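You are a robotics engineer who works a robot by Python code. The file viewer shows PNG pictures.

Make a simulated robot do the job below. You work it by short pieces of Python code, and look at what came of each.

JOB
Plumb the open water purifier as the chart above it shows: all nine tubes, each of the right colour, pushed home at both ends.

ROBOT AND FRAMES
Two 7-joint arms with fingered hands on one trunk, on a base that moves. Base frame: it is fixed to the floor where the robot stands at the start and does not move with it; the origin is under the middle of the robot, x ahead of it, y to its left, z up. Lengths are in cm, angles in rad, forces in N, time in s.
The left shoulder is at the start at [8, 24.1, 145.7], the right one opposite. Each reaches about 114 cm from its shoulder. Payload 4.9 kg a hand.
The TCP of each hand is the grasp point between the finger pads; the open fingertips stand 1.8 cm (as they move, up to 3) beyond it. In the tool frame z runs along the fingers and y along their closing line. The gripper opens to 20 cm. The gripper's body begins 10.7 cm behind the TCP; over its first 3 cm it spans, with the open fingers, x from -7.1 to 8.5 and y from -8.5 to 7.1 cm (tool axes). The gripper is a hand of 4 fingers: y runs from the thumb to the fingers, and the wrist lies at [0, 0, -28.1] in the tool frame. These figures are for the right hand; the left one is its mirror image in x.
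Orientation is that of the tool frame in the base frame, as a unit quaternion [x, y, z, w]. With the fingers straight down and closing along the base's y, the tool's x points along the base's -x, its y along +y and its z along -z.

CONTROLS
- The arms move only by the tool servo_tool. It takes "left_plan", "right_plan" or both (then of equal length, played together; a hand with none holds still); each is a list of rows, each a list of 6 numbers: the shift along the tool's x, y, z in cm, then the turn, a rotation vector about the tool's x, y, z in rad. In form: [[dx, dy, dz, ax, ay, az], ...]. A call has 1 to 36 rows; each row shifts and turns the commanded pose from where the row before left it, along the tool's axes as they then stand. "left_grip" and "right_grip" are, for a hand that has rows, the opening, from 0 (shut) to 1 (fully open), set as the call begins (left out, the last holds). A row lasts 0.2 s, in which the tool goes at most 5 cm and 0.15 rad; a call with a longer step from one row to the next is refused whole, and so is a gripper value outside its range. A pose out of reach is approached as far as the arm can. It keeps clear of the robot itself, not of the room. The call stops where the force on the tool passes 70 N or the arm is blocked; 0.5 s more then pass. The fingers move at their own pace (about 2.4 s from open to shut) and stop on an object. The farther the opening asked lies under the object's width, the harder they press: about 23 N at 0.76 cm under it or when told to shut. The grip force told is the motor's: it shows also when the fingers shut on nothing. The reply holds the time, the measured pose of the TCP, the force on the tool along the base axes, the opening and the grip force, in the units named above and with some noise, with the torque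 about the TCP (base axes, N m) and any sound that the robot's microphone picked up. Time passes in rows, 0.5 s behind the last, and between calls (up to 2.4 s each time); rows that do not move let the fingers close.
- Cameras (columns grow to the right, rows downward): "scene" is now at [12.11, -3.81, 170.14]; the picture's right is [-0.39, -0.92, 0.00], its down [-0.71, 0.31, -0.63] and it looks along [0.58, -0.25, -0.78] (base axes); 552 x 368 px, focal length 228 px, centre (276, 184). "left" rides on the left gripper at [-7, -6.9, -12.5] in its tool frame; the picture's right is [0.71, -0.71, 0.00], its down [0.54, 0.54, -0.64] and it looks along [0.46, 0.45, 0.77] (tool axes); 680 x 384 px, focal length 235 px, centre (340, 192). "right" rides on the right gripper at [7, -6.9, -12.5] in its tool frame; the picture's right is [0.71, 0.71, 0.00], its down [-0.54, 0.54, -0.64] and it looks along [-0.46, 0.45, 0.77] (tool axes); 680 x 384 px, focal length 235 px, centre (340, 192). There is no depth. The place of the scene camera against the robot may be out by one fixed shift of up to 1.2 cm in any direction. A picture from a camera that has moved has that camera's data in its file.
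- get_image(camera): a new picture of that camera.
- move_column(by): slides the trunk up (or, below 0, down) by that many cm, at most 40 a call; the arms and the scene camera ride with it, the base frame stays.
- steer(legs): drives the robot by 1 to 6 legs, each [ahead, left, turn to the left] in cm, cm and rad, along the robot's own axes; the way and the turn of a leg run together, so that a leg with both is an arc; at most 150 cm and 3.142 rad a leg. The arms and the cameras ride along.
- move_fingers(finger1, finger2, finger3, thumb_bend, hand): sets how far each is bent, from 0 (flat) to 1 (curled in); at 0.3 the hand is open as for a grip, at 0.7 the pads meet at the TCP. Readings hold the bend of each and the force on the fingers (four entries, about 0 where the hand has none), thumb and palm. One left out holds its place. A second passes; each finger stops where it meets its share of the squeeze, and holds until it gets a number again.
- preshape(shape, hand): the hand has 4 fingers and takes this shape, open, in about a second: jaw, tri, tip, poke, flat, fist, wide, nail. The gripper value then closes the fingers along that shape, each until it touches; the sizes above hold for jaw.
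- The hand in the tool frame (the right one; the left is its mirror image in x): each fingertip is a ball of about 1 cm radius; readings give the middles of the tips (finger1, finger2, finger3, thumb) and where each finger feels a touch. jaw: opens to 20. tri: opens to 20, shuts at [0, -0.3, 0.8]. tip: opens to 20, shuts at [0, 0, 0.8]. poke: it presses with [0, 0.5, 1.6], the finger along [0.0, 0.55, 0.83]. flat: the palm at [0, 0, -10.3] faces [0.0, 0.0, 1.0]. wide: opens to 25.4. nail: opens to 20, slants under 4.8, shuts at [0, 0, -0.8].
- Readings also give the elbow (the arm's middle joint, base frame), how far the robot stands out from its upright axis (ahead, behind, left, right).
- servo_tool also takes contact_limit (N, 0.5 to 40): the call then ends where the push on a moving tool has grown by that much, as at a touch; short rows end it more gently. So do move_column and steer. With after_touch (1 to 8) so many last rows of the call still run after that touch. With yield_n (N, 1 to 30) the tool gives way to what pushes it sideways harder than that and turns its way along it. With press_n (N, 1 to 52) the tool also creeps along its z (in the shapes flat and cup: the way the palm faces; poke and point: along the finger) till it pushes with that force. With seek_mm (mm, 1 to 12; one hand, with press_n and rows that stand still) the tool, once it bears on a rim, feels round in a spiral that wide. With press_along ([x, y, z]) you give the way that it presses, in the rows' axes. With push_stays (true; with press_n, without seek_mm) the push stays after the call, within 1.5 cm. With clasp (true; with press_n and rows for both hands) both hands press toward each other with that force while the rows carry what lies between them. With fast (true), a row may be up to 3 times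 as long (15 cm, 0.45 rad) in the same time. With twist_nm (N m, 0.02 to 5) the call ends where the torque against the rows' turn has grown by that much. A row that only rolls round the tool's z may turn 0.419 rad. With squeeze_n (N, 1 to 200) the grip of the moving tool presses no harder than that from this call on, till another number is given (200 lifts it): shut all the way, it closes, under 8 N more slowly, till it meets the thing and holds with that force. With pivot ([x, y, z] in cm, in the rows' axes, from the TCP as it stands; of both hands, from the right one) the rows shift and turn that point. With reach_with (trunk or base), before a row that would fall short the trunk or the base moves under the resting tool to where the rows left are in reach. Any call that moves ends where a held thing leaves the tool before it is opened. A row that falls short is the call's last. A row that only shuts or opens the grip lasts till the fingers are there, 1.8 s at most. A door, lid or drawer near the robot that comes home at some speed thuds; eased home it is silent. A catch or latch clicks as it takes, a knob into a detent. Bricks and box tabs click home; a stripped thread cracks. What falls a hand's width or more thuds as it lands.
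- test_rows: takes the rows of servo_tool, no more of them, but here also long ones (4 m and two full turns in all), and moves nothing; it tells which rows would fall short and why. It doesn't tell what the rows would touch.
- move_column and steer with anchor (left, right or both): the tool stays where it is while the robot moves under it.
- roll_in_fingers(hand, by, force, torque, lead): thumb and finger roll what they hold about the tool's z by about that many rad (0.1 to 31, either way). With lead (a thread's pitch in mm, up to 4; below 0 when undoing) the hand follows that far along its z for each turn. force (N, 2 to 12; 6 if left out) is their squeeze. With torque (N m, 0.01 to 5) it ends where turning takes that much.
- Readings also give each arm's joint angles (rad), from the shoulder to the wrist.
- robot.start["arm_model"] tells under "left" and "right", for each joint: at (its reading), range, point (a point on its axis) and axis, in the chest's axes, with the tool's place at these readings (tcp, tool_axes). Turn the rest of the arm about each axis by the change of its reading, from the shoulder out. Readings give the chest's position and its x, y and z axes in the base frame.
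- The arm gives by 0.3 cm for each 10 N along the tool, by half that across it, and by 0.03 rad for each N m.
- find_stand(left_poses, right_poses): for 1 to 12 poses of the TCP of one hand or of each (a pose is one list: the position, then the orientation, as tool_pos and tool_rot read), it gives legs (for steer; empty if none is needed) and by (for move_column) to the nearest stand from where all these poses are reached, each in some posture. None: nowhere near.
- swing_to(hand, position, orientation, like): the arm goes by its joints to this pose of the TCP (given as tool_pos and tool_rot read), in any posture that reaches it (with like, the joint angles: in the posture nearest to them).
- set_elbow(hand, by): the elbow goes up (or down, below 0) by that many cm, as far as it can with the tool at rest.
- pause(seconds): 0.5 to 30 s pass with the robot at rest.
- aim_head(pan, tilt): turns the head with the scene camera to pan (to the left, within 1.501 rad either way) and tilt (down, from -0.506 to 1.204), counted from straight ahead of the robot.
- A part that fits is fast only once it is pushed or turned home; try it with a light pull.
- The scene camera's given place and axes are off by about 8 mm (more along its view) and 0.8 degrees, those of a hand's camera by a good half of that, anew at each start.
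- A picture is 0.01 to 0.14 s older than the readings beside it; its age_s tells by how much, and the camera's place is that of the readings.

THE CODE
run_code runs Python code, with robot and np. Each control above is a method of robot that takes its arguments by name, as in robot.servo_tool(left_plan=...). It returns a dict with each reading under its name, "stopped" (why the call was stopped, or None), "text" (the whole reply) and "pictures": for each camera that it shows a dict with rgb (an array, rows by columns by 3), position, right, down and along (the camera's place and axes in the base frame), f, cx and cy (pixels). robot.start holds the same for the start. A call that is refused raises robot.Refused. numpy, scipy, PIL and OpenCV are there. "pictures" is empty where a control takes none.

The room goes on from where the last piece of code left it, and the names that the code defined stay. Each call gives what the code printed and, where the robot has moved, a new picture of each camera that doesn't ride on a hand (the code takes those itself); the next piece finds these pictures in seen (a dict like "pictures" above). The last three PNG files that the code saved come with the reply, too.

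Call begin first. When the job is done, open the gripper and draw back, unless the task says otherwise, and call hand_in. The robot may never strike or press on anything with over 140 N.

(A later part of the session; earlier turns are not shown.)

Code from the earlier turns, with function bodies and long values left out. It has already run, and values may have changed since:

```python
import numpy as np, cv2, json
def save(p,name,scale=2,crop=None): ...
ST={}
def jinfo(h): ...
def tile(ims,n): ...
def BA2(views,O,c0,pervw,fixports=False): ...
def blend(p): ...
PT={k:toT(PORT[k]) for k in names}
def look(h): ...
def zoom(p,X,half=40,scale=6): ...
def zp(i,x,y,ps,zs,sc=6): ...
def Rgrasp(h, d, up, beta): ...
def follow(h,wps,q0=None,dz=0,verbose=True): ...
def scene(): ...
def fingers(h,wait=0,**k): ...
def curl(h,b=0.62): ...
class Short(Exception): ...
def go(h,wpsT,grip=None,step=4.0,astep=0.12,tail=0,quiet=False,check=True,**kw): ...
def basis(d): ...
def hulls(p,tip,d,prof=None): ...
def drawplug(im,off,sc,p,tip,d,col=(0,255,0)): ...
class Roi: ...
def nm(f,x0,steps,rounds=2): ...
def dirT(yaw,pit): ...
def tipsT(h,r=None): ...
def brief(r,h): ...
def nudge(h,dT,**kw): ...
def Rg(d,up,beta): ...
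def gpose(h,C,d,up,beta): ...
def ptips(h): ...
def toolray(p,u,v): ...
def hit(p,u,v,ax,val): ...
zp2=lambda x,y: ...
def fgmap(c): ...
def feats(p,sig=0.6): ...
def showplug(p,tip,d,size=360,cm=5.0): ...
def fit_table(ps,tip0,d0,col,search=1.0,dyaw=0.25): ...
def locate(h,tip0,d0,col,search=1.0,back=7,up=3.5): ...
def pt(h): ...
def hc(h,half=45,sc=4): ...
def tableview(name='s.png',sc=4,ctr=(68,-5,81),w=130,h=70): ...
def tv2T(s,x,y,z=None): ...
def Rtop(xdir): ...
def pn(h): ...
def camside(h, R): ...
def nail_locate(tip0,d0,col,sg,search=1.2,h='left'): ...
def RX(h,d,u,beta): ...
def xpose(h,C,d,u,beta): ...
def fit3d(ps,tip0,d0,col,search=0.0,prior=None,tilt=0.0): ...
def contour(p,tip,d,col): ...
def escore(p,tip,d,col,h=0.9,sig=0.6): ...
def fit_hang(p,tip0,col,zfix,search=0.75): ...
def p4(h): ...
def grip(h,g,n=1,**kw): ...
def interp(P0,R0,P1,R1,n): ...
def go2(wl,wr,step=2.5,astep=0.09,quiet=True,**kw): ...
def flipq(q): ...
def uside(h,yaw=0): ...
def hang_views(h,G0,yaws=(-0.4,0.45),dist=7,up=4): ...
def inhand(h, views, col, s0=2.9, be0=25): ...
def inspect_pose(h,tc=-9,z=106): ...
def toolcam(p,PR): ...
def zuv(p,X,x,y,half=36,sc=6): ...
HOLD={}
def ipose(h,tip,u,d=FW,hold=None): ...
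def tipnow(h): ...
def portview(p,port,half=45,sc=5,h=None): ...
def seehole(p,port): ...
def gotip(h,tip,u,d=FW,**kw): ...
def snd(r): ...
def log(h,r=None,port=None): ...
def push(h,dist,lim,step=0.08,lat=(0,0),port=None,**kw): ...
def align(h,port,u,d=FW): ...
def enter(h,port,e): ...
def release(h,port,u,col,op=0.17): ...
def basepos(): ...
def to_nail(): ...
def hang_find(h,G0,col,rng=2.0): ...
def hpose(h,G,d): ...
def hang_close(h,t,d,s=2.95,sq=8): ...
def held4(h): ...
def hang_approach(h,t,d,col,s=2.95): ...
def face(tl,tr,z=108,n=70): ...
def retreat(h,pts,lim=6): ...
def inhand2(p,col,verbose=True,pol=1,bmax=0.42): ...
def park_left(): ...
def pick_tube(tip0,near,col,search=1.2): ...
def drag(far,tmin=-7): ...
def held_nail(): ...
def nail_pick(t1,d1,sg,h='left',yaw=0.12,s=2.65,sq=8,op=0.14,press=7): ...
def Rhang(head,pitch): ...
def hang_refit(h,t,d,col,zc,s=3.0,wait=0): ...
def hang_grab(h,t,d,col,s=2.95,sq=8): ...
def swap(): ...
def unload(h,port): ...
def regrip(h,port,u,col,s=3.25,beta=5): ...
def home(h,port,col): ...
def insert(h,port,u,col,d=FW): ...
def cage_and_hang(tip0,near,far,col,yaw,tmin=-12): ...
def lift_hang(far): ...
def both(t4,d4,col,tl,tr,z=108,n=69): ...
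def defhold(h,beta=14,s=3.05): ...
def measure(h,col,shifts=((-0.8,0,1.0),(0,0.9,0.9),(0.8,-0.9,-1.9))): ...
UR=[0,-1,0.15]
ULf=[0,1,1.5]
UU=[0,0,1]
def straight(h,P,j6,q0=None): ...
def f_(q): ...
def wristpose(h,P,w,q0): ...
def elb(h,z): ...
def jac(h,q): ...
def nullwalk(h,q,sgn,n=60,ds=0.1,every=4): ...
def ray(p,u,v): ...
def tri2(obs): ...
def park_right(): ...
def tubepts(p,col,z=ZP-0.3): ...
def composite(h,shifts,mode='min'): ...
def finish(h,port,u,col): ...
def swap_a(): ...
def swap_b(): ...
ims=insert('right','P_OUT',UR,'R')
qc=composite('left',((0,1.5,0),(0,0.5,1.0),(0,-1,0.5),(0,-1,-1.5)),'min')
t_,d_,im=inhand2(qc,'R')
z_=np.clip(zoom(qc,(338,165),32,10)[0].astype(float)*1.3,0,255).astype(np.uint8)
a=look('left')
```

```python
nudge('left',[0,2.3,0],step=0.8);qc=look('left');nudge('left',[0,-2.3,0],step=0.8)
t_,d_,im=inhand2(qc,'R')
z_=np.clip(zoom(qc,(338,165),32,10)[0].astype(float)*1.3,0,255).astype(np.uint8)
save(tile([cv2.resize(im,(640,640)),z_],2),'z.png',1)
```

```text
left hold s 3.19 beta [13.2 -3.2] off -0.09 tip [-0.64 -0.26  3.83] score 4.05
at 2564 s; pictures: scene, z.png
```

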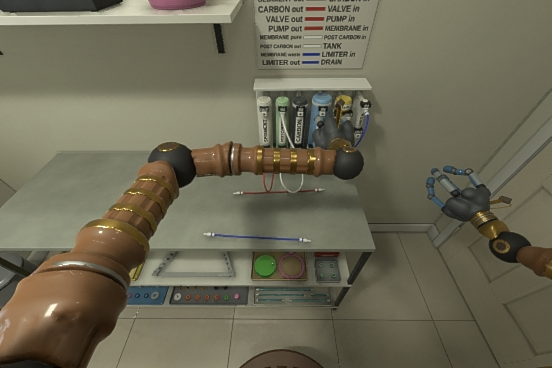

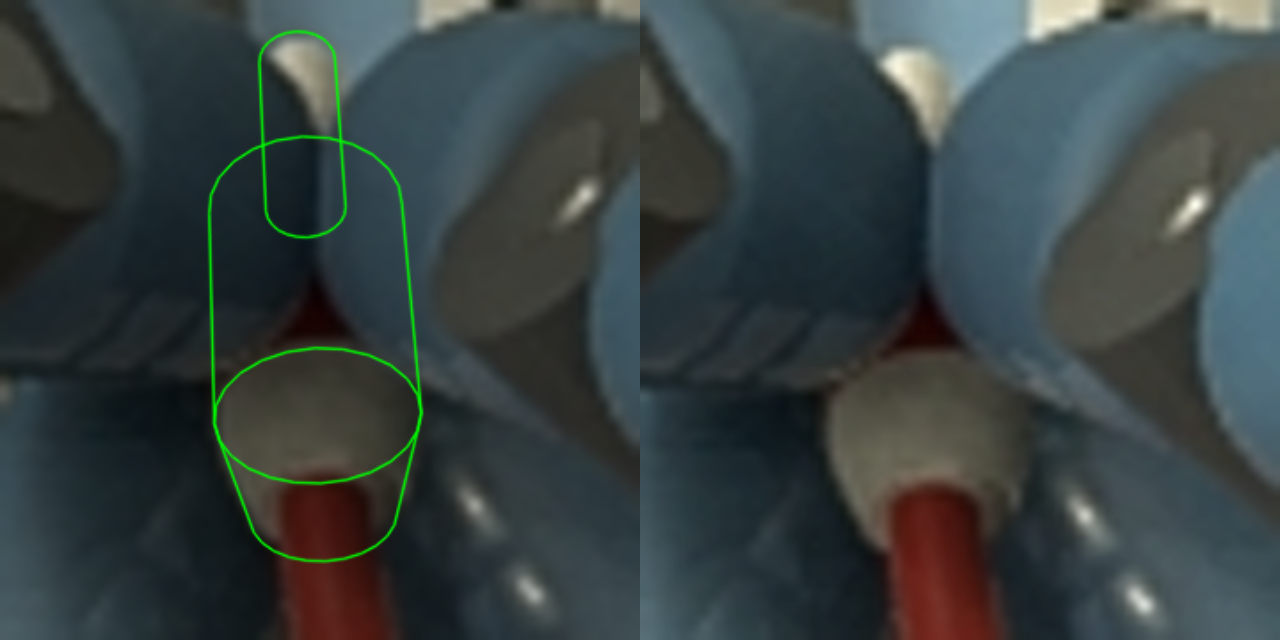

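```python
HOLD['left']=(t_,d_)
ims=insert('left','MEM_IN',UU,'R')
save(tile([cv2.resize(i,(400,400)) for i in ims],len(ims)),'z.png',1)
save(look('left'),'h.png',1.5)
```

```text
MEM_IN hole off [ 0.   -0.02  0.1 ] 116 0.38 hole-tip [ 1.47 -0.11 -0.05] F [ 0.1 -0.7  0. ]
depth 0.57 lat [-0.11  0.05] F [-1.2  0.8  1. ] N [6.6, 7.6, 5.8, 0.0, 6.3, 0.0] tipsz [0.75 0.64 0.75 0.68] ['stopped in row 17 (left hand): the force on the tool changed by as muc']
depth 0.95 lat [-0.19  0.  ] F [-3.4  0.8  0. ] N [7.1, 7.9, 6.0, 0.1, 6.4, 0.0] tipsz [0.75 0.64 0.75 0.68] []
depth 1.09 lat [-0.25  0.03] F [-5.2  1.8  0.3] N [13.1, 14.0, 11.9, 0.0, 12.7, 0.0] tipsz [0.68 0.67 0.78 0.72] []
depth 1.08 lat [-0.14  0.03] F [-8.2  3.4 -0.1] N [13.6, 15.2, 12.2, 0.0, 12.8, 0.1] tipsz [0.68 0.72 0.78 0.72] []
depth 1.33 lat [-0.28  0.13] F [-12.1   4.8  -0.6] N [14.6, 16.1, 12.5, 0.0, 12.9, 0.0] tipsz [0.68 0.72 0.78 0.72] []
depth 1.55 lat [-0.09  0.2 ] F [-11.3   4.7   0.1] N [15.3, 16.1, 12.9, 0.0, 13.5, 0.0] tipsz [0.68 0.72 0.67 0.57] []
depth 1.66 lat [-0.16  0.22] F [-12.3   4.7  -0.2] N [15.2, 16.5, 13.0, 0.1, 13.4, 0.0] tipsz [0.68 0.72 0.67 0.57] ['heard: snap']
depth 1.66 lat [-0.17  0.23] F [-15.4   4.8  -1.4] N [15.5, 16.9, 13.3, 0.1, 13.3, 0.0] tipsz [0.68 0.72 0.67 0.57] []
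depth 1.67 lat [-0.11  0.12] F [ 4.1 -0.3  1.6] N [12.5, 12.7, 12.0, 0.0, 13.1, 0.0] tipsz [0.72 0.69 0.65 0.74] []
PULL 4.1 ok True
seen depth [ 1.51 -0.02 -0.  ] 0.35
at 2587 s; pictures: scene, z.png, h.png
```

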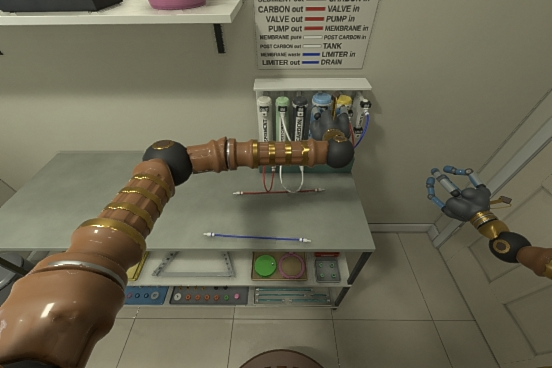

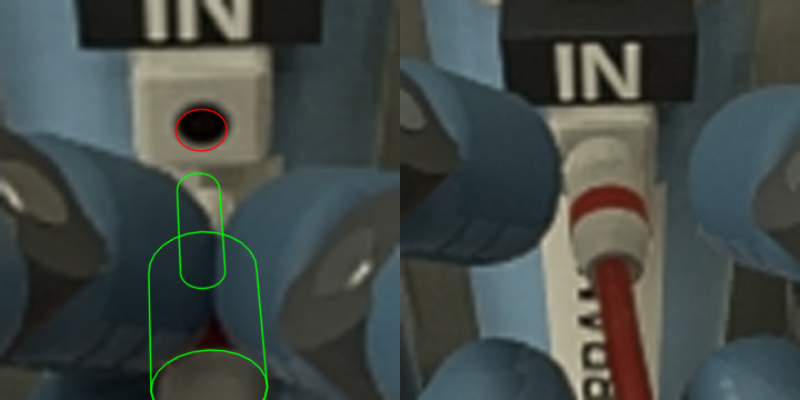

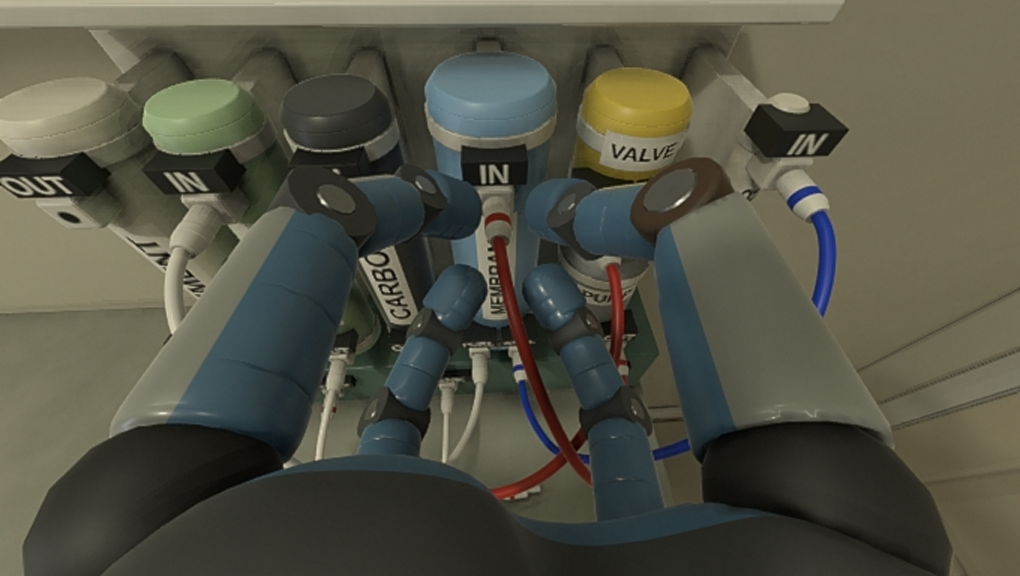

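```python
retreat('left',[(-3,0.5,2.5),(-8,2,9),(-10,30,10)])
park_left();park_right();jinfo('left')
TV=tableview(ctr=(68,-14,90),w=120,h=90)
```

```text
right t 2606.9 posT [ 59.53 -56.42 110.53] F [ 0.1 -0.5 -0.3] ff [0.0, 0.1, 0.0, 0.1, 0.0, 0.0] 
[1.564, 1.098, -1.304, 2.243, 1.464, -1.25, -2.208] [ 10.363 -86.575 111.62 ]
left [1.223, 1.513, -1.445, 1.805, 1.541, -1.703, -0.997] elbow [ 24.8  43.  129. ] chest [ -1.5 -22.1 130.9]
at 2607 s; pictures: scene, s.png
```

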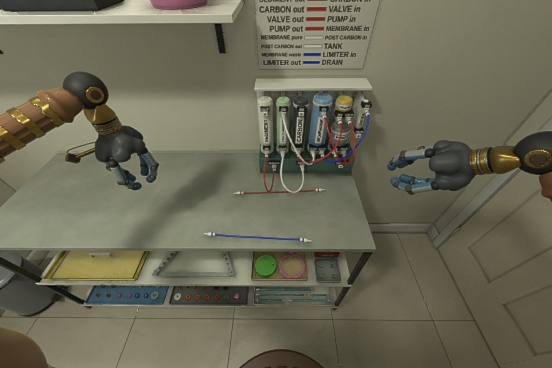

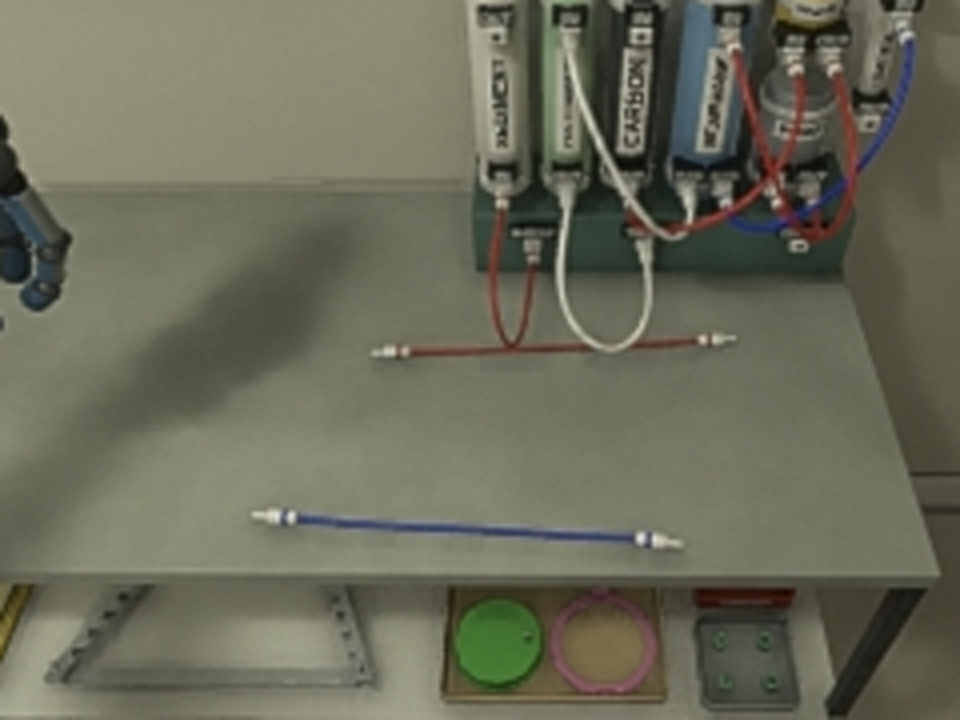

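```python
t4,d4,ims=cage_and_hang(tv2T(TV,252,514),tv2T(TV,350,523),tv2T(TV,683,545),'B',0.2,tmin=-14)
jinfo('right');jinfo('left')
save(tile([cv2.resize(i,(360,360)) for i in ims],len(ims)),'z.png',1)
```

```text
plug [56.73  8.1  80.62] [0.064 0.998 0.   ] score 0.6
left t 2623.2 posT [56.22  2.09 80.21] F [0.1 0.7 0.6] ff [0.0, 0.0, 0.0, 0.0, 0.0, 0.0] STOP
   > stopped in row 10 (left hand): the force on the tool changed by as much as was asked; the commanded pose now lies on the row's line, as far along as the tool got
w 2.55 gf 0.1 f2 [ 0.    2.19 -0.86] th [-0.02 -2.23 -0.85] N [0.0, 1.9, 0.0, 0.0, 1.9, 0.0] F [0.  0.7 2.4] z 80.14
w 0.0 gf 6.2 f2 [ 0.    1.1  -0.66] th [ 0.01 -1.01 -0.71] N [3.3, 0.4, 3.4, 0.0, 0.6, 0.0] F [ 0.5 -0.2  7.6] z 80.31
w 0.0 gf 5.4 f2 [ 0.    1.1  -0.66] th [ 0.01 -1.01 -0.71] N [0.1, 0.0, 0.0, 0.0, 0.0, 0.0] F [ 0.1 -0.3  0.8] z 82.9
w 0.0 gf 5.9 f2 [ 0.    1.1  -0.66] th [ 0.01 -1.01 -0.71] N [0.1, 0.1, 0.1, 0.0, 0.0, 0.1] F [ 0.5 -0.1  0. ] z 84.6
w 0.0 gf 6.1 f2 [ 0.    1.1  -0.66] th [ 0.01 -1.01 -0.71] N [0.0, 0.0, 0.0, 0.0, 0.1, 0.1] F [-0.2  0.1 -0.5] z 121.82
hanging [ 66.08 -10.24  90.25] [-0.005  0.063 -0.998] 0.53
right [0.431, 1.25, -1.344, 1.384, 1.684, -1.489, -1.899] elbow [ 46.3 -60.3 117.9] chest [ -1.3 -21.9 131.2]
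left [1.328, 0.845, -1.47, 2.428, 0.326, -0.775, 0.625] elbow [ 18.   34.  101.6] chest [ -1.3 -21.9 131.2]
at 2658 s; pictures: scene, z.png
```

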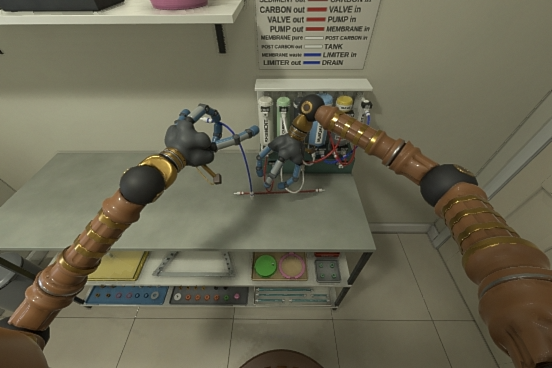

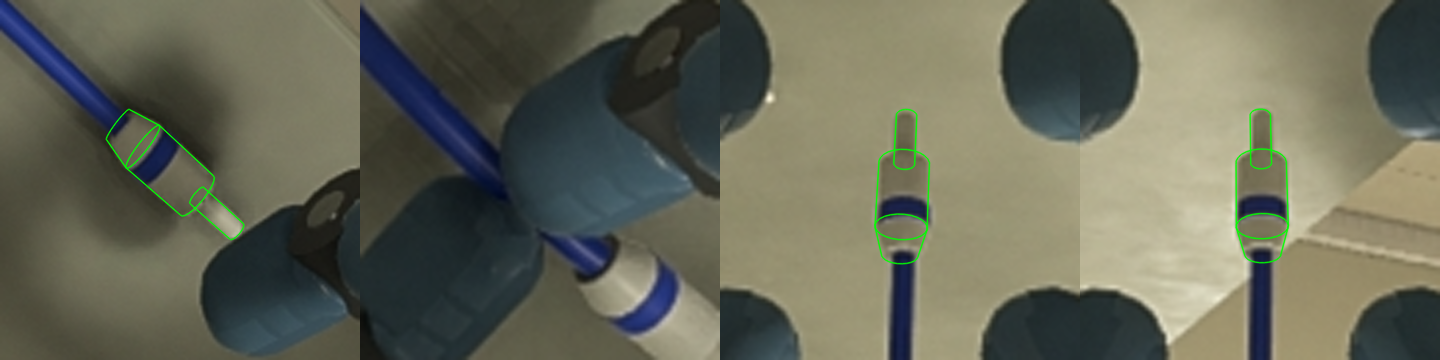

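```python
ok,imsA=hang_grab('right',t4,d4,'B',s=3.1);jinfo('right')
assert ok and ST['right_joint angles'][5]<-0.5
swap_a();swap_b();jinfo('right');jinfo('left')
t,d,ims2,ps=hang_find('left',np.array([65,-13.2,93.8]),'B',rng=2.7)
save(tile([cv2.resize(i,(360,360)) for i in imsA+ims2],4),'z.png',1)
```

```text
refit [ 66.15 -10.24  90.22] [-0.001  0.054 -0.999] 0.7 grip centre off [-0.1   0.05 -0.03]
w 0.86 gf 6.4 [[1.48, -0.06, 0.71], [0.09, 1.59, 0.71], [-1.37, 0.01, 0.78], [0.02, -1.29, 0.74]] N [3.9, 6.9, 5.9, 0.1, 6.6, 0.0] F [-0.4  0.3  0.3]
right [0.489, 1.145, -1.442, 1.662, 1.414, -1.206, -1.269] elbow [ 44.3 -61.4 113.1] chest [ -1.5 -21.9 131. ]
w 0.85 gf 8.1 [[1.48, -0.06, 0.71], [0.09, 1.59, 0.71], [-1.31, -0.11, 0.71], [0.02, -1.29, 0.74]] N [6.1, 9.5, 7.9, 0.1, 8.5, 0.1] F [ 0.1 -0.2 -0.1]
w 0.85 gf 7.9 [[1.48, -0.06, 0.71], [0.09, 1.59, 0.71], [-1.36, -0.01, 0.91], [0.02, -1.29, 0.74]] N [6.0, 9.3, 8.0, 0.0, 8.5, 0.1] F [ 1.1  1.1 -0.3]
w 0.85 gf 8.1 [[1.48, -0.06, 0.71], [0.09, 1.59, 0.71], [-1.36, -0.01, 0.91], [0.02, -1.29, 0.74]] N [6.2, 9.4, 7.9, 0.0, 8.3, 0.0] F [ 0.3  0.1 -0.3]
right [0.527, 1.735, -1.588, 2.154, 0.471, -1.223, -1.522] elbow [ 46.4 -64.6 138.2] chest [ -1.4 -21.8 131. ]
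left [1.48, 1.326, -1.457, 1.965, 1.41, -1.194, -0.054] elbow [ 13.6  44.9 120.5] chest [ -1.4 -21.8 131. ]
hanging [ 64.53 -13.98  91.08] [-0.003 -0.019 -1.   ] 0.29
at 2699 s; pictures: scene, z.png
```

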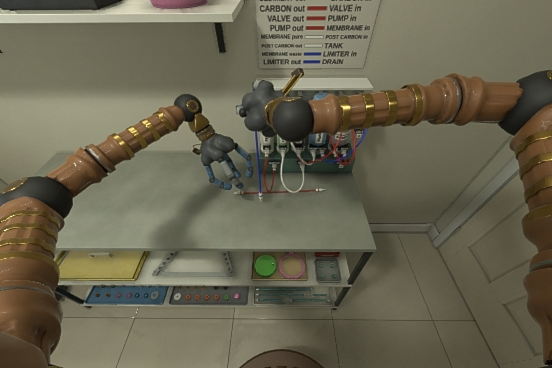

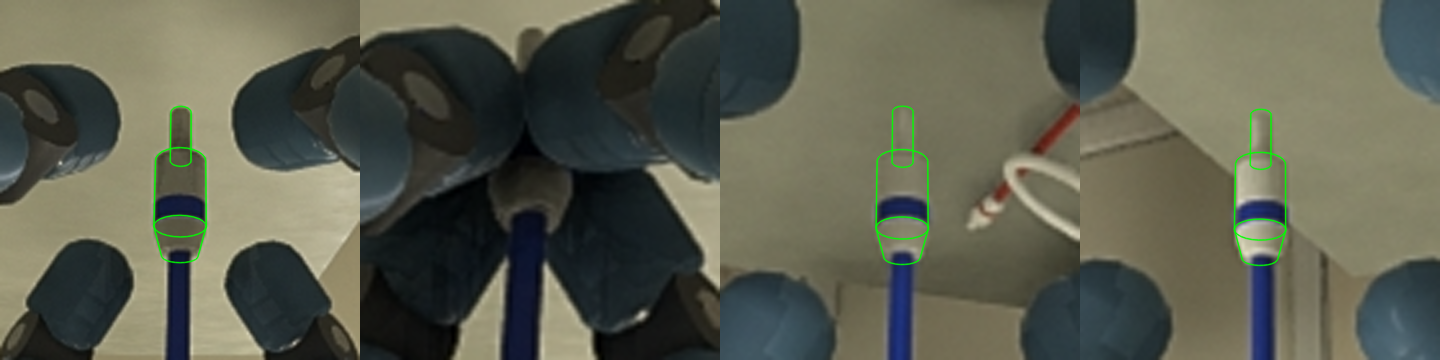

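```python
ok,ims3=hang_grab('left',t,d,'B',s=3.05);print(ok);assert ok
face(-32,-50,z=104,n=64)
defhold('left');defhold('right')
UD=[0,-0.45,1];UL2=[0,1,0.8];UO=[0,-0.5,1]
wl=[ipose('left',[69,-38,99],[0,1,1.2]),ipose('left',[72,-39,95],UL2)];wr=[ipose('right',[72,-56,94],UD),ipose('right',[80,-56,88.5],UD)]
print(follow('right',wr+[ipose('right',PT['DRAIN']+[1.6,0,0],UD)]));print(follow('left',wl+[ipose('left',[74,-54,100],UU),ipose('left',PT['L_OUT']+[1.6,0,0],UO)]))
save(tile([cv2.resize(i,(360,360)) for i in ims3+[hc('left'),hc('right')]],4),'z.png',1)
```

```text
refit [ 64.8  -14.08  91.05] [ 0.045 -0.014 -0.999] 0.38 grip centre off [ 0.08 -0.07  0.19]
w 1.1 gf 8.2 [[-1.56, -0.1, 0.7], [-0.01, 1.63, 0.71], [1.45, -0.01, 0.73], [-0.01, -1.31, 0.84]] N [5.7, 7.5, 6.3, 0.0, 7.9, 0.1] F [ 0.3 -0.7  0.2]
True
w 1.04 gf 7.7 [[-1.56, -0.1, 0.7], [-0.03, 1.55, 0.83], [1.46, -0.01, 0.77], [-0.01, -1.31, 0.84]] N [5.4, 7.7, 4.8, 0.1, 8.2, 0.1] F [ 0.5 -0.1  0.3]
w 0.86 gf 7.8 [[1.48, -0.06, 0.71], [0.09, 1.59, 0.71], [-1.32, -0.16, 0.82], [0.02, -1.29, 0.74]] N [6.6, 9.2, 7.7, 0.1, 7.8, 0.1] F [-0.3 -0.5  0.7]
left [0.346, 1.066, -1.833, 2.164, -0.386, -1.772, -1.932] elbow [ 43.6  11.5 108.5] chest [ -1.4 -22.3 130.8]
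right [1.154, 1.686, -2.339, 2.454, -0.541, -1.269, -1.358] elbow [ 27.2 -85.8 133. ] chest [ -1.4 -22.3 130.8]
[ 68. -56.  94.] [ 1.39  1.34 -2.24  2.15 -0.65 -0.84 -1.59] 0.0 [ 17. -88. 118.]
[ 76. -56.  89.] [ 1.33  1.13 -2.1   1.88 -0.65 -0.66 -1.7 ] 0.0 [ 19. -84. 110.]
[ 87. -49.  86.] [ 1.04  0.98 -1.88  1.57 -0.59 -0.59 -1.79] 0.0 [ 28. -75. 105.]
(array([ 1.038,  0.98 , -1.882,  1.571, -0.593, -0.595, -1.792]), np.float64(0.004136249750431339))
[ 65. -38.  99.] [ 0.31  0.76 -1.66  1.96 -0.58 -1.49 -1.89] 0.0 [36.  7. 98.]
[ 68. -39.  95.] [ 0.33  0.63 -1.6   1.83 -0.7  -1.26 -1.7 ] 0.0 [32.  7. 95.]
[ 70. -54. 100.] [-0.28  1.02 -1.43  1.39 -0.32 -1.63 -2.37] 0.01 [ 42. -13. 108.]
[ 87. -53. 103.] [-0.44  1.34 -1.72  0.79  0.1  -1.31 -2.61] 0.01 [ 43. -20. 120.]
(array([-0.438,  1.338, -1.718,  0.788,  0.096, -1.313, -2.609]), np.float64(0.006396529178828759))
at 2715 s; pictures: scene, z.png
```

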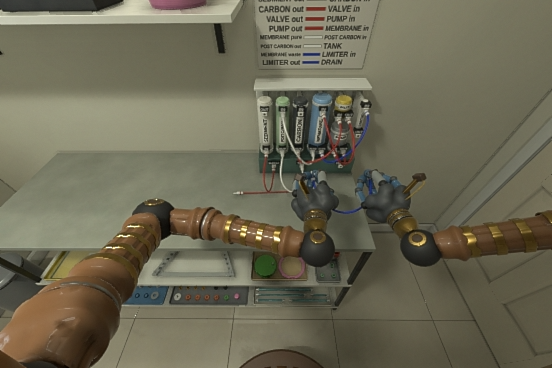

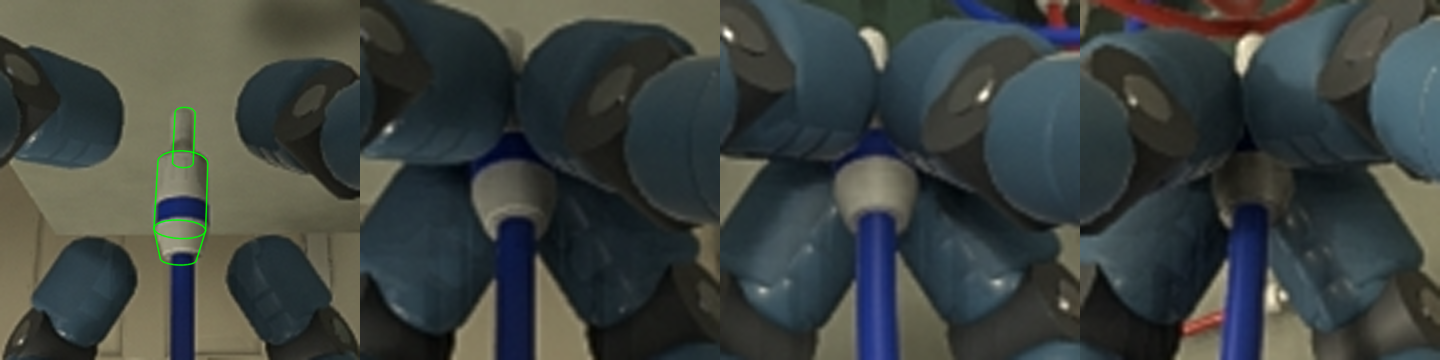

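```python
ims=[]
for h in('left','right'):
    t_,d_,im=inhand2(look(h),'B');HOLD[h]=(t_,d_);ims.append(cv2.resize(im,(500,500)))
save(tile(ims,2),'z.png',1)
wl=[ipose('left',[69,-38,99],[0,1,1.2]),ipose('left',[72,-39,95],UL2)];wr=[ipose('right',[72,-56,94],UD),ipose('right',[79,-55,89],UD)]
go2(wl,wr,step=1.1,astep=0.06);p4('left');p4('right');jinfo('left');jinfo('right')
a=look('right');b=look('left');save(tile([a['rgb'],b['rgb']],1),'h.png',1.4)
```

```text
left hold s 2.97 beta [14.  -2.4] off -0.09 tip [-0.69 -0.33  3.66] score 5.33
right hold s 3.24 beta [12.6 -0.3] off 0.13 tip [ 0.65 -0.4   3.9 ] score 4.45
w 1.04 gf 8.3 [[-1.59, -0.02, 0.77], [0.01, 1.59, 0.67], [1.38, 0.05, 0.7], [-0.01, -1.31, 0.84]] N [5.4, 7.6, 4.8, 0.0, 8.6, 0.0] F [-0.   0.5 -0.6]
w 0.83 gf 7.6 [[1.48, -0.06, 0.71], [0.02, 1.62, 0.92], [-1.32, -0.16, 0.82], [0.02, -1.29, 0.74]] N [6.5, 9.0, 7.5, 0.0, 8.1, 0.0] F [-0.3  0.   0.4]
left [0.304, 0.895, -1.817, 1.845, -0.602, -1.419, -1.449] elbow [ 39.8   8.6 101.9] chest [ -1.4 -22.2 130.8]
right [1.117, 1.398, -2.327, 1.941, -0.7, -0.969, -1.326] elbow [ 28.1 -83.7 120.5] chest [ -1.4 -22.2 130.8]
at 2723 s; pictures: scene, z.png, h.png
```

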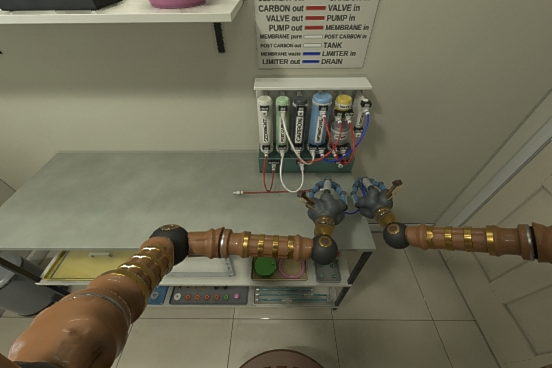

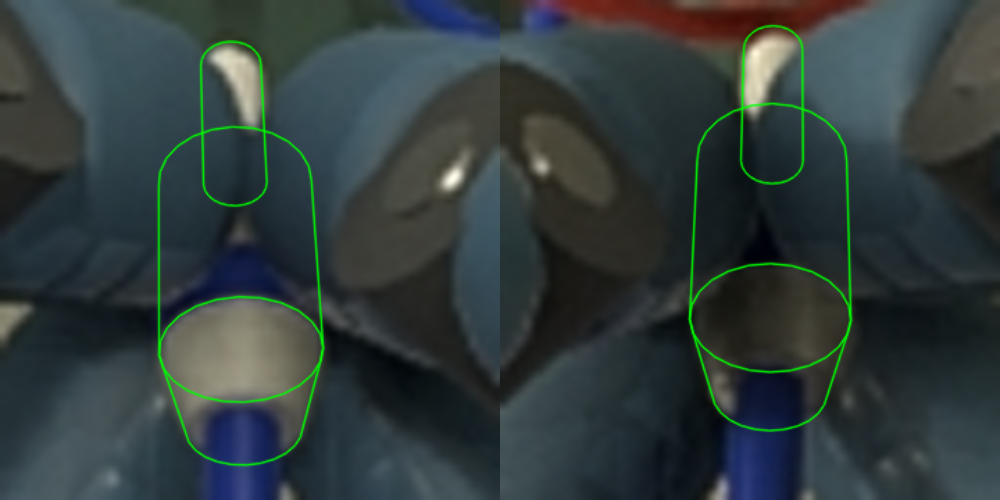

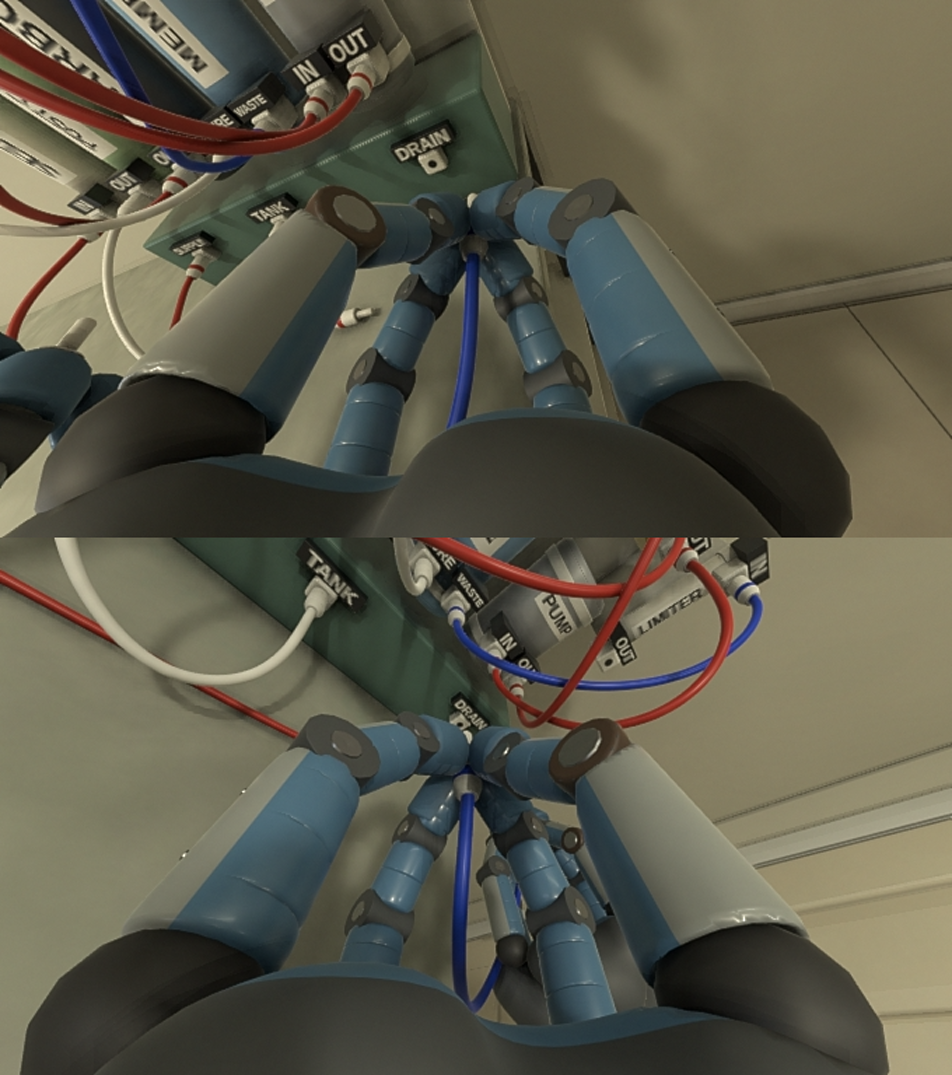

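```python
go2([ipose('left',[74,-37,93.5],UL2),ipose('left',[75.5,-36,92],UL2)],[ipose('right',[83,-52,87],UD),ipose('right',PT['DRAIN']-[4.0,0,0],UD)],step=0.7,astep=0.05)
p4('right');p4('left')
a=look('right');save(a,'h.png',1.5)
t_,d_,im=inhand2(a,'B')
save(tile([portview(a,'DRAIN',45,5,'right'),cv2.resize(im,(450,450))],2),'z.png',1)
```

```text
w 0.82 gf 8.1 [[1.48, -0.06, 0.71], [0.02, 1.62, 0.92], [-1.32, -0.16, 0.82], [0.02, -1.29, 0.74]] N [6.5, 8.8, 7.4, 0.0, 8.1, 0.0] F [ 0.2 -0.6 -0.3]
w 1.13 gf 7.7 [[-1.53, -0.05, 0.7], [0.01, 1.59, 0.67], [1.38, 0.05, 0.7], [-0.01, -1.31, 0.84]] N [5.9, 7.6, 5.1, 0.0, 7.9, 0.1] F [ 0.9 -0.7 -0.1]
right hold s 3.13 beta [12.3 -1.3] off 0.21 tip [ 0.62 -0.34  3.86] score 4.49
at 2726 s; pictures: scene, h.png, z.png
```

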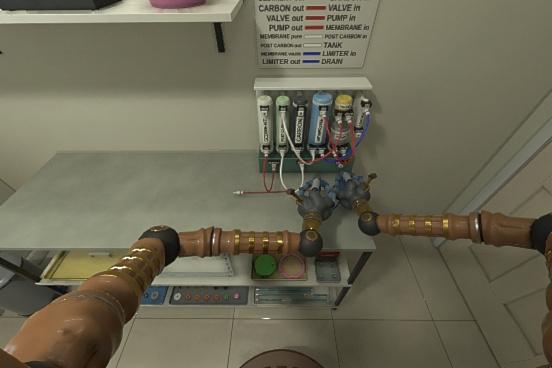

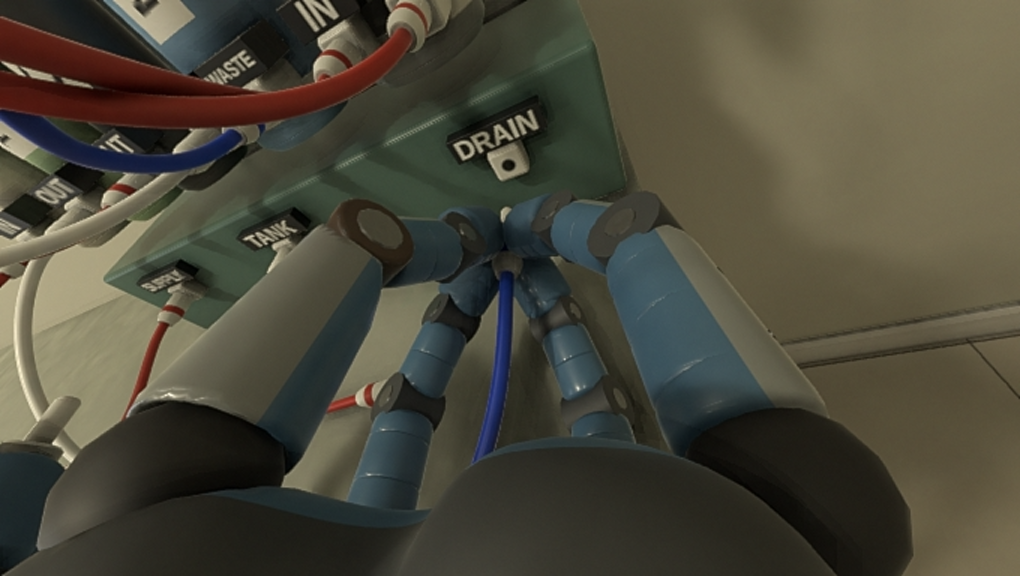

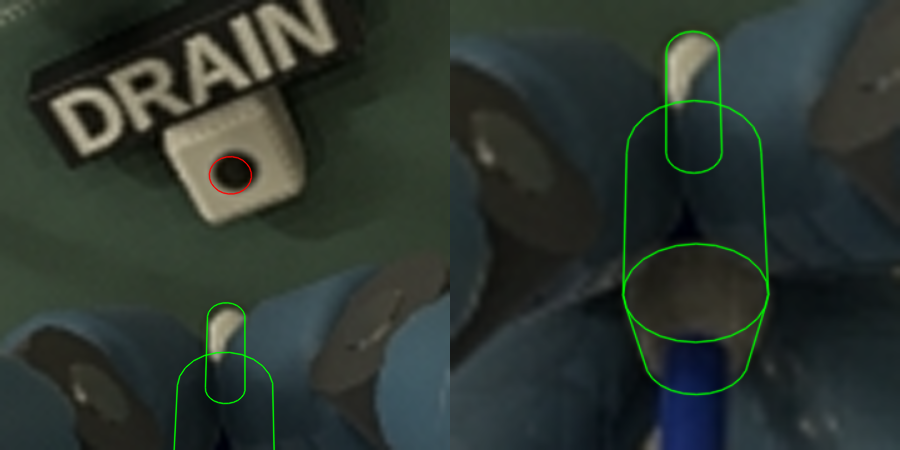

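```python
HOLD['right']=(t_,d_)
gotip('left',[77,-36.3,91.3],UL2,step=0.7)
ims=insert('right','DRAIN',UD,'B')
save(tile([cv2.resize(i,(400,400)) for i in ims],len(ims)),'z.png',1)
save(look('right'),'h.png',1.5);p4('left')
```

```text
DRAIN hole off [ 0.   -0.09  0.1 ] 107 0.38 hole-tip [ 1.54 -0.08 -0.01] F [ 0.3 -0.3 -0.8]
depth 0.53 lat [-0.2  -0.12] F [-1.6  0.4  0.8] N [6.8, 8.6, 7.6, 0.0, 8.7, 0.0] tipsz [0.71 0.92 0.82 0.85] ['stopped in row 15 (right hand): the force on the tool changed by as mu']
depth 0.91 lat [-0.22 -0.08] F [-3.9  0.3 -0.2] N [6.8, 8.9, 7.7, 0.0, 8.6, 0.1] tipsz [0.71 0.92 0.86 0.85] []
depth 0.98 lat [-0.11  0.01] F [-5.2  0.3  0.4] N [14.1, 15.4, 13.4, 0.0, 14.9, 0.1] tipsz [0.71 0.75 0.71 0.85] []
depth 1.21 lat [-0.16  0.01] F [-9.1 -1.2  2.3] N [15.0, 15.8, 13.7, 0.0, 15.6, 0.0] tipsz [0.71 0.75 0.71 0.85] []
depth 1.09 lat [-0.16 -0.01] F [-12.2   0.4   1.7] N [15.3, 16.0, 14.0, 0.0, 16.5, 0.0] tipsz [0.71 0.75 0.71 0.85] []
depth 1.58 lat [-0.24 -0.12] F [-9.8  1.7  1.6] N [15.4, 16.1, 14.1, 0.0, 16.1, 0.0] tipsz [0.71 0.75 0.7  0.85] ['heard: snap']
depth 1.59 lat [-0.23 -0.12] F [-10.4   0.2   1.8] N [15.8, 16.1, 13.8, 0.0, 15.9, 0.0] tipsz [0.71 0.75 0.7  0.85] []
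depth 1.43 lat [-0.24  0.03] F [2.  0.6 0.6] N [11.6, 11.7, 10.1, 0.0, 10.2, 0.0] tipsz [0.76 0.75 0.77 0.85] []
depth 1.43 lat [-0.24  0.03] F [ 5.7 -0.2  0.9] N [14.3, 13.9, 12.8, 0.0, 13.2, 0.1] tipsz [0.76 0.75 0.84 0.85] []
PULL 5.7 ok True
seen depth [ 1.6  -0.03 -0.02] 0.33
w 1.04 gf 7.5 [[-1.48, 0.02, 0.75], [0.11, 1.59, 0.71], [1.36, 0.01, 0.81], [-0.03, -1.2, 0.81]] N [6.1, 8.2, 5.1, 0.0, 7.8, 0.0] F [ 0.3  0.1 -0.1]
at 2751 s; pictures: scene, z.png, h.png
```

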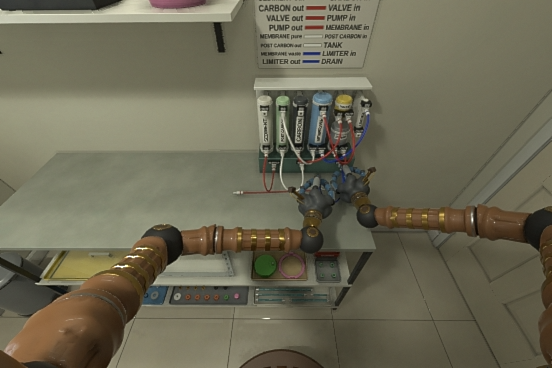

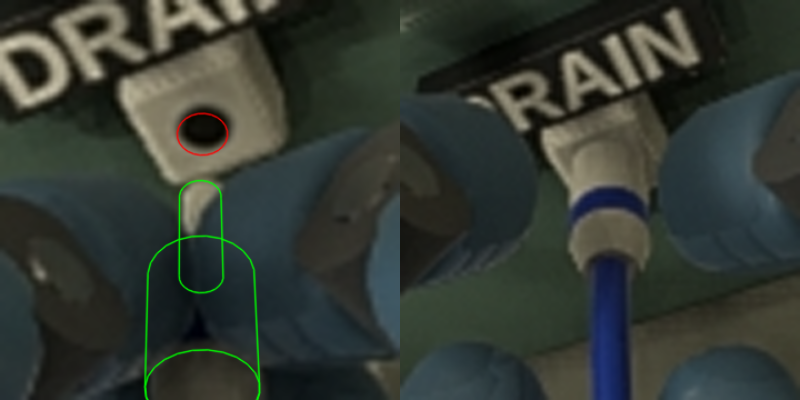

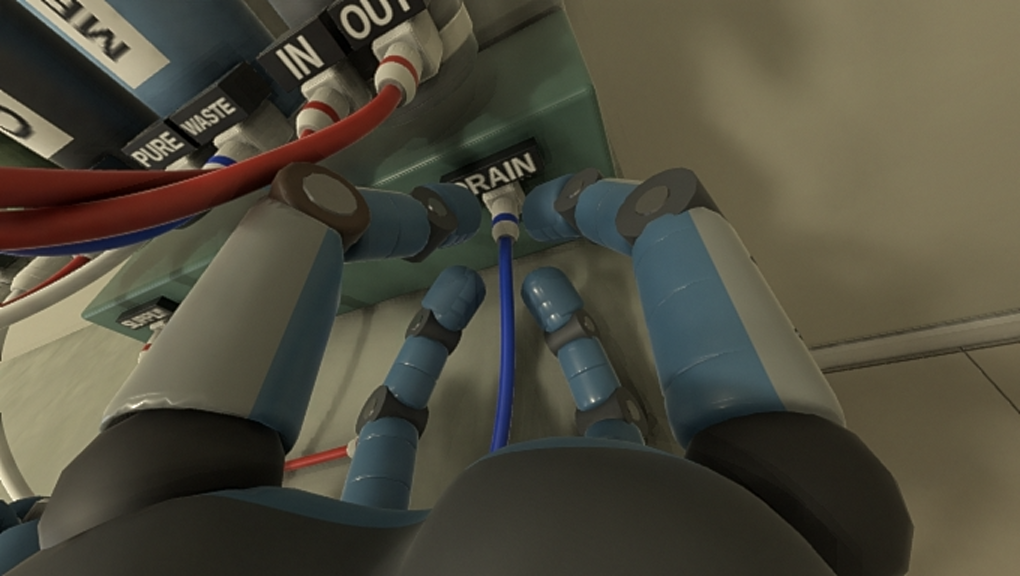

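```python
retreat('right',[(-2,-1.8,2.2),(-5,-9,5),(-17,-34,12)])
wl=[ipose('left',[73.5,-42,91.5],[0,0.7,1]),ipose('left',[73,-52,93],[0,0.1,1]),ipose('left',[75,-57.5,97],[0,-0.3,1]),ipose('left',[81,-57,101],UO)]
print(follow('left',wl))
go('left',wl,step=0.9,astep=0.05,quiet=True);p4('left');jinfo('left')
a=look('left');save(a,'h.png',1.5)
t_,d_,im=inhand2(a,'B');save(cv2.resize(im,(500,500)),'z.png',1)
```

```text
[ 70. -42.  92.] [ 0.18  0.84 -1.71  1.67 -0.57 -1.37 -1.72] 0.0 [ 39.   4. 101.]
[ 69. -52.  93.] [-0.2   0.96 -1.56  1.41 -0.37 -1.54 -2.17] 0.0 [ 41.  -9. 106.]
[ 71. -58.  97.] [-0.41  1.18 -1.64  1.16 -0.08 -1.59 -2.42] 0.0 [ 42. -18. 114.]
[ 77. -57. 101.] [-0.45  1.37 -1.83  1.02  0.19 -1.5  -2.5 ] 0.0 [ 43. -20. 121.]
(array([-0.451,  1.37 , -1.834,  1.022,  0.188, -1.498, -2.502]), np.float64(0.0033217621108382832))
w 1.06 gf 7.7 [[-1.5, 0.0, 0.67], [0.11, 1.59, 0.71], [1.38, -0.01, 0.73], [0.0, -1.3, 0.8]] N [5.5, 8.1, 5.7, 0.0, 8.0, 0.1] F [-0.2 -0.5  0.7]
left [-0.424, 1.279, -1.663, 1.056, 0.014, -1.534, -2.599] elbow [ 43.2 -18.9 117.9] chest [ -1.5 -22.5 131. ]
left hold s 3.07 beta [11.3 -1.1] off -0.17 tip [-0.59 -0.2   3.74] score 4.6
at 2769 s; pictures: scene, h.png, z.png
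```

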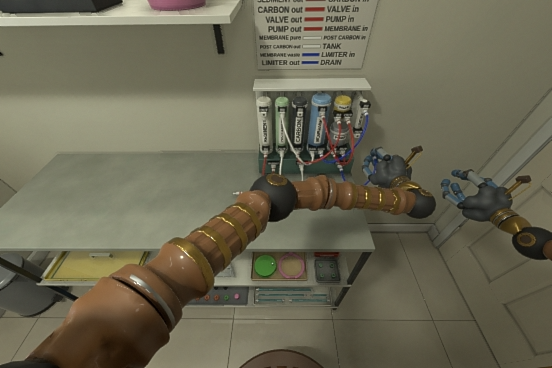

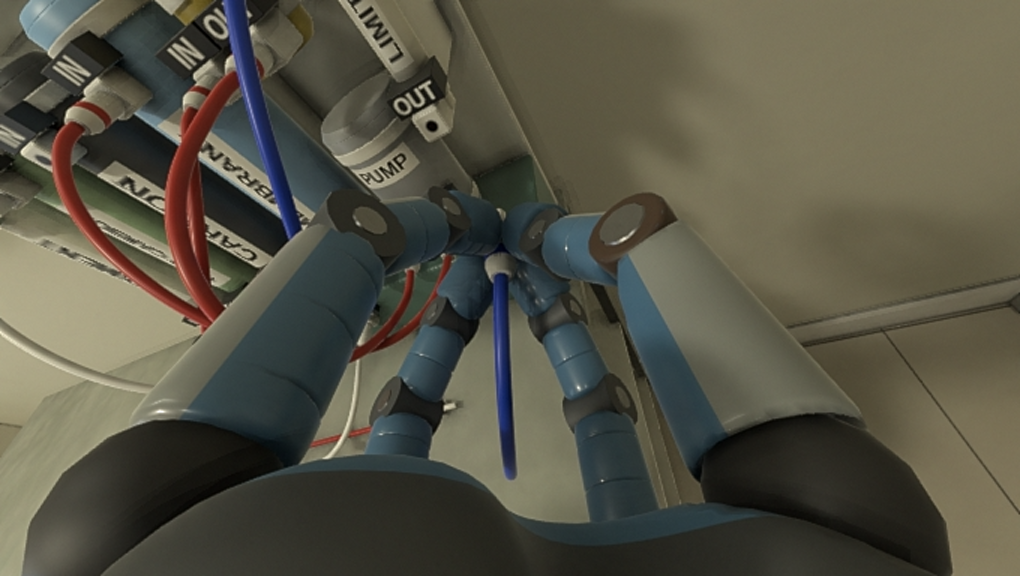

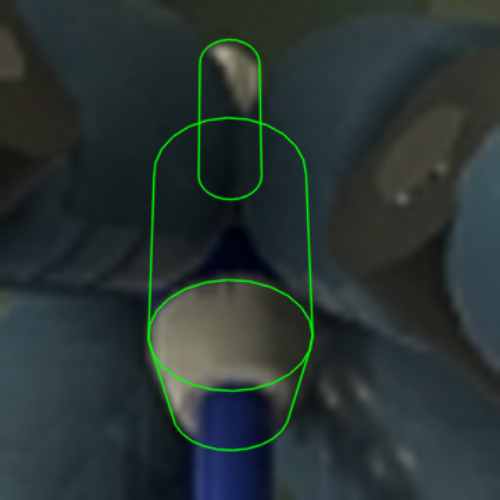

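```python
HOLD['left']=(t_,d_)
r=go('left',[ipose('left',[85,-56,102],UO),ipose('left',PT['L_OUT']+[-3.3,0,0],UO)],step=0.45,astep=0.04,quiet=True,contact_limit=5);print(r['stopped']);p4('left');jinfo('left')
a=look('left');save(a,'h.png',1.5);save(portview(a,'L_OUT',45,5,'left'),'z.png',1)
```

```text
None
w 1.08 gf 8.2 [[-1.5, 0.0, 0.67], [-0.02, 1.48, 0.63], [1.38, -0.01, 0.73], [0.0, -1.3, 0.8]] N [5.7, 8.0, 5.8, 0.1, 8.1, 0.1] F [-0.3  0.2 -0.3]
left [-0.339, 1.295, -1.682, 1.07, -0.019, -1.477, -2.608] elbow [ 45.1 -15.8 118.3] chest [ -1.4 -22.5 131. ]
at 2773 s; pictures: scene, h.png, z.png
```

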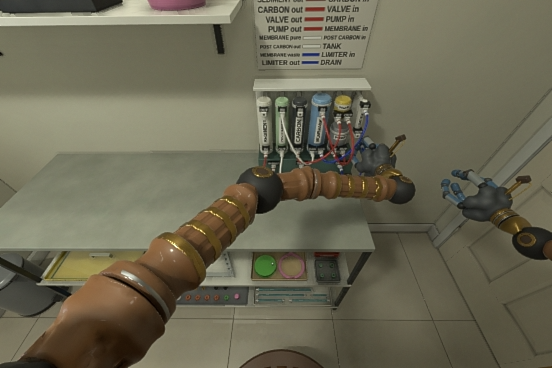

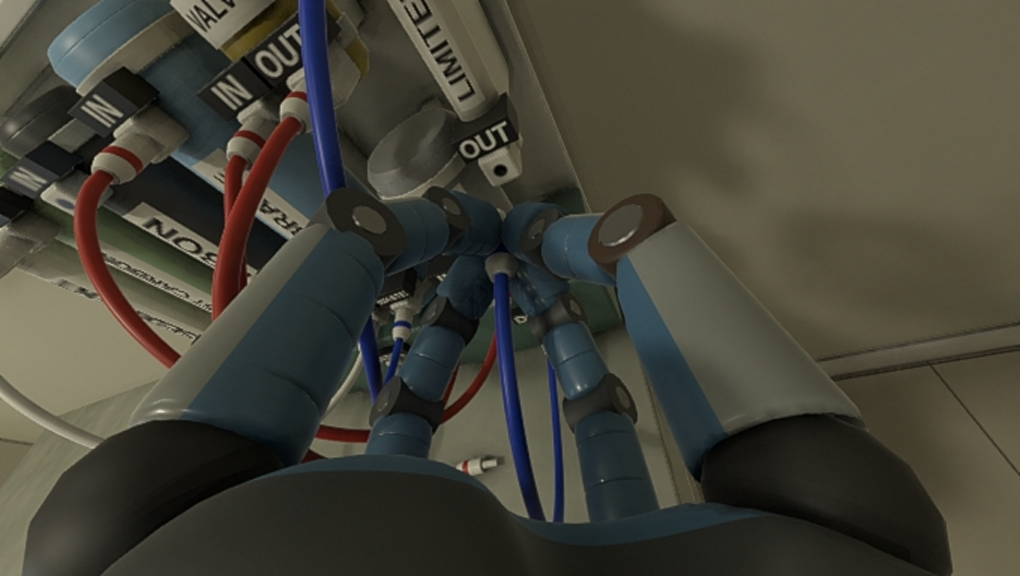

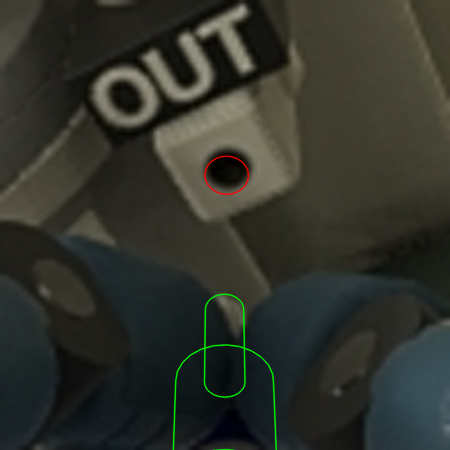

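```python
ims=insert('left','L_OUT',UO,'B')
save(tile([cv2.resize(i,(400,400)) for i in ims],len(ims)),'z.png',1)
save(look('left'),'h.png',1.5)
```

```text
L_OUT hole off [ 0.   -0.16  0.12] 79 0.39 hole-tip [ 1.48  0.17 -0.01] F [0.2 0.1 0.2]
depth 0.19 lat [0.18 0.08] F [-1.4  0.3  0.3] N [6.0, 8.4, 6.6, 0.1, 8.1, 0.0] tipsz [0.67 0.63 0.73 0.8 ] ['stopped in row 11 (left hand): the force on the tool changed by as muc']
NOT DONE, depth 0.18796503687843824
at 2780 s; pictures: scene, z.png, h.png
```

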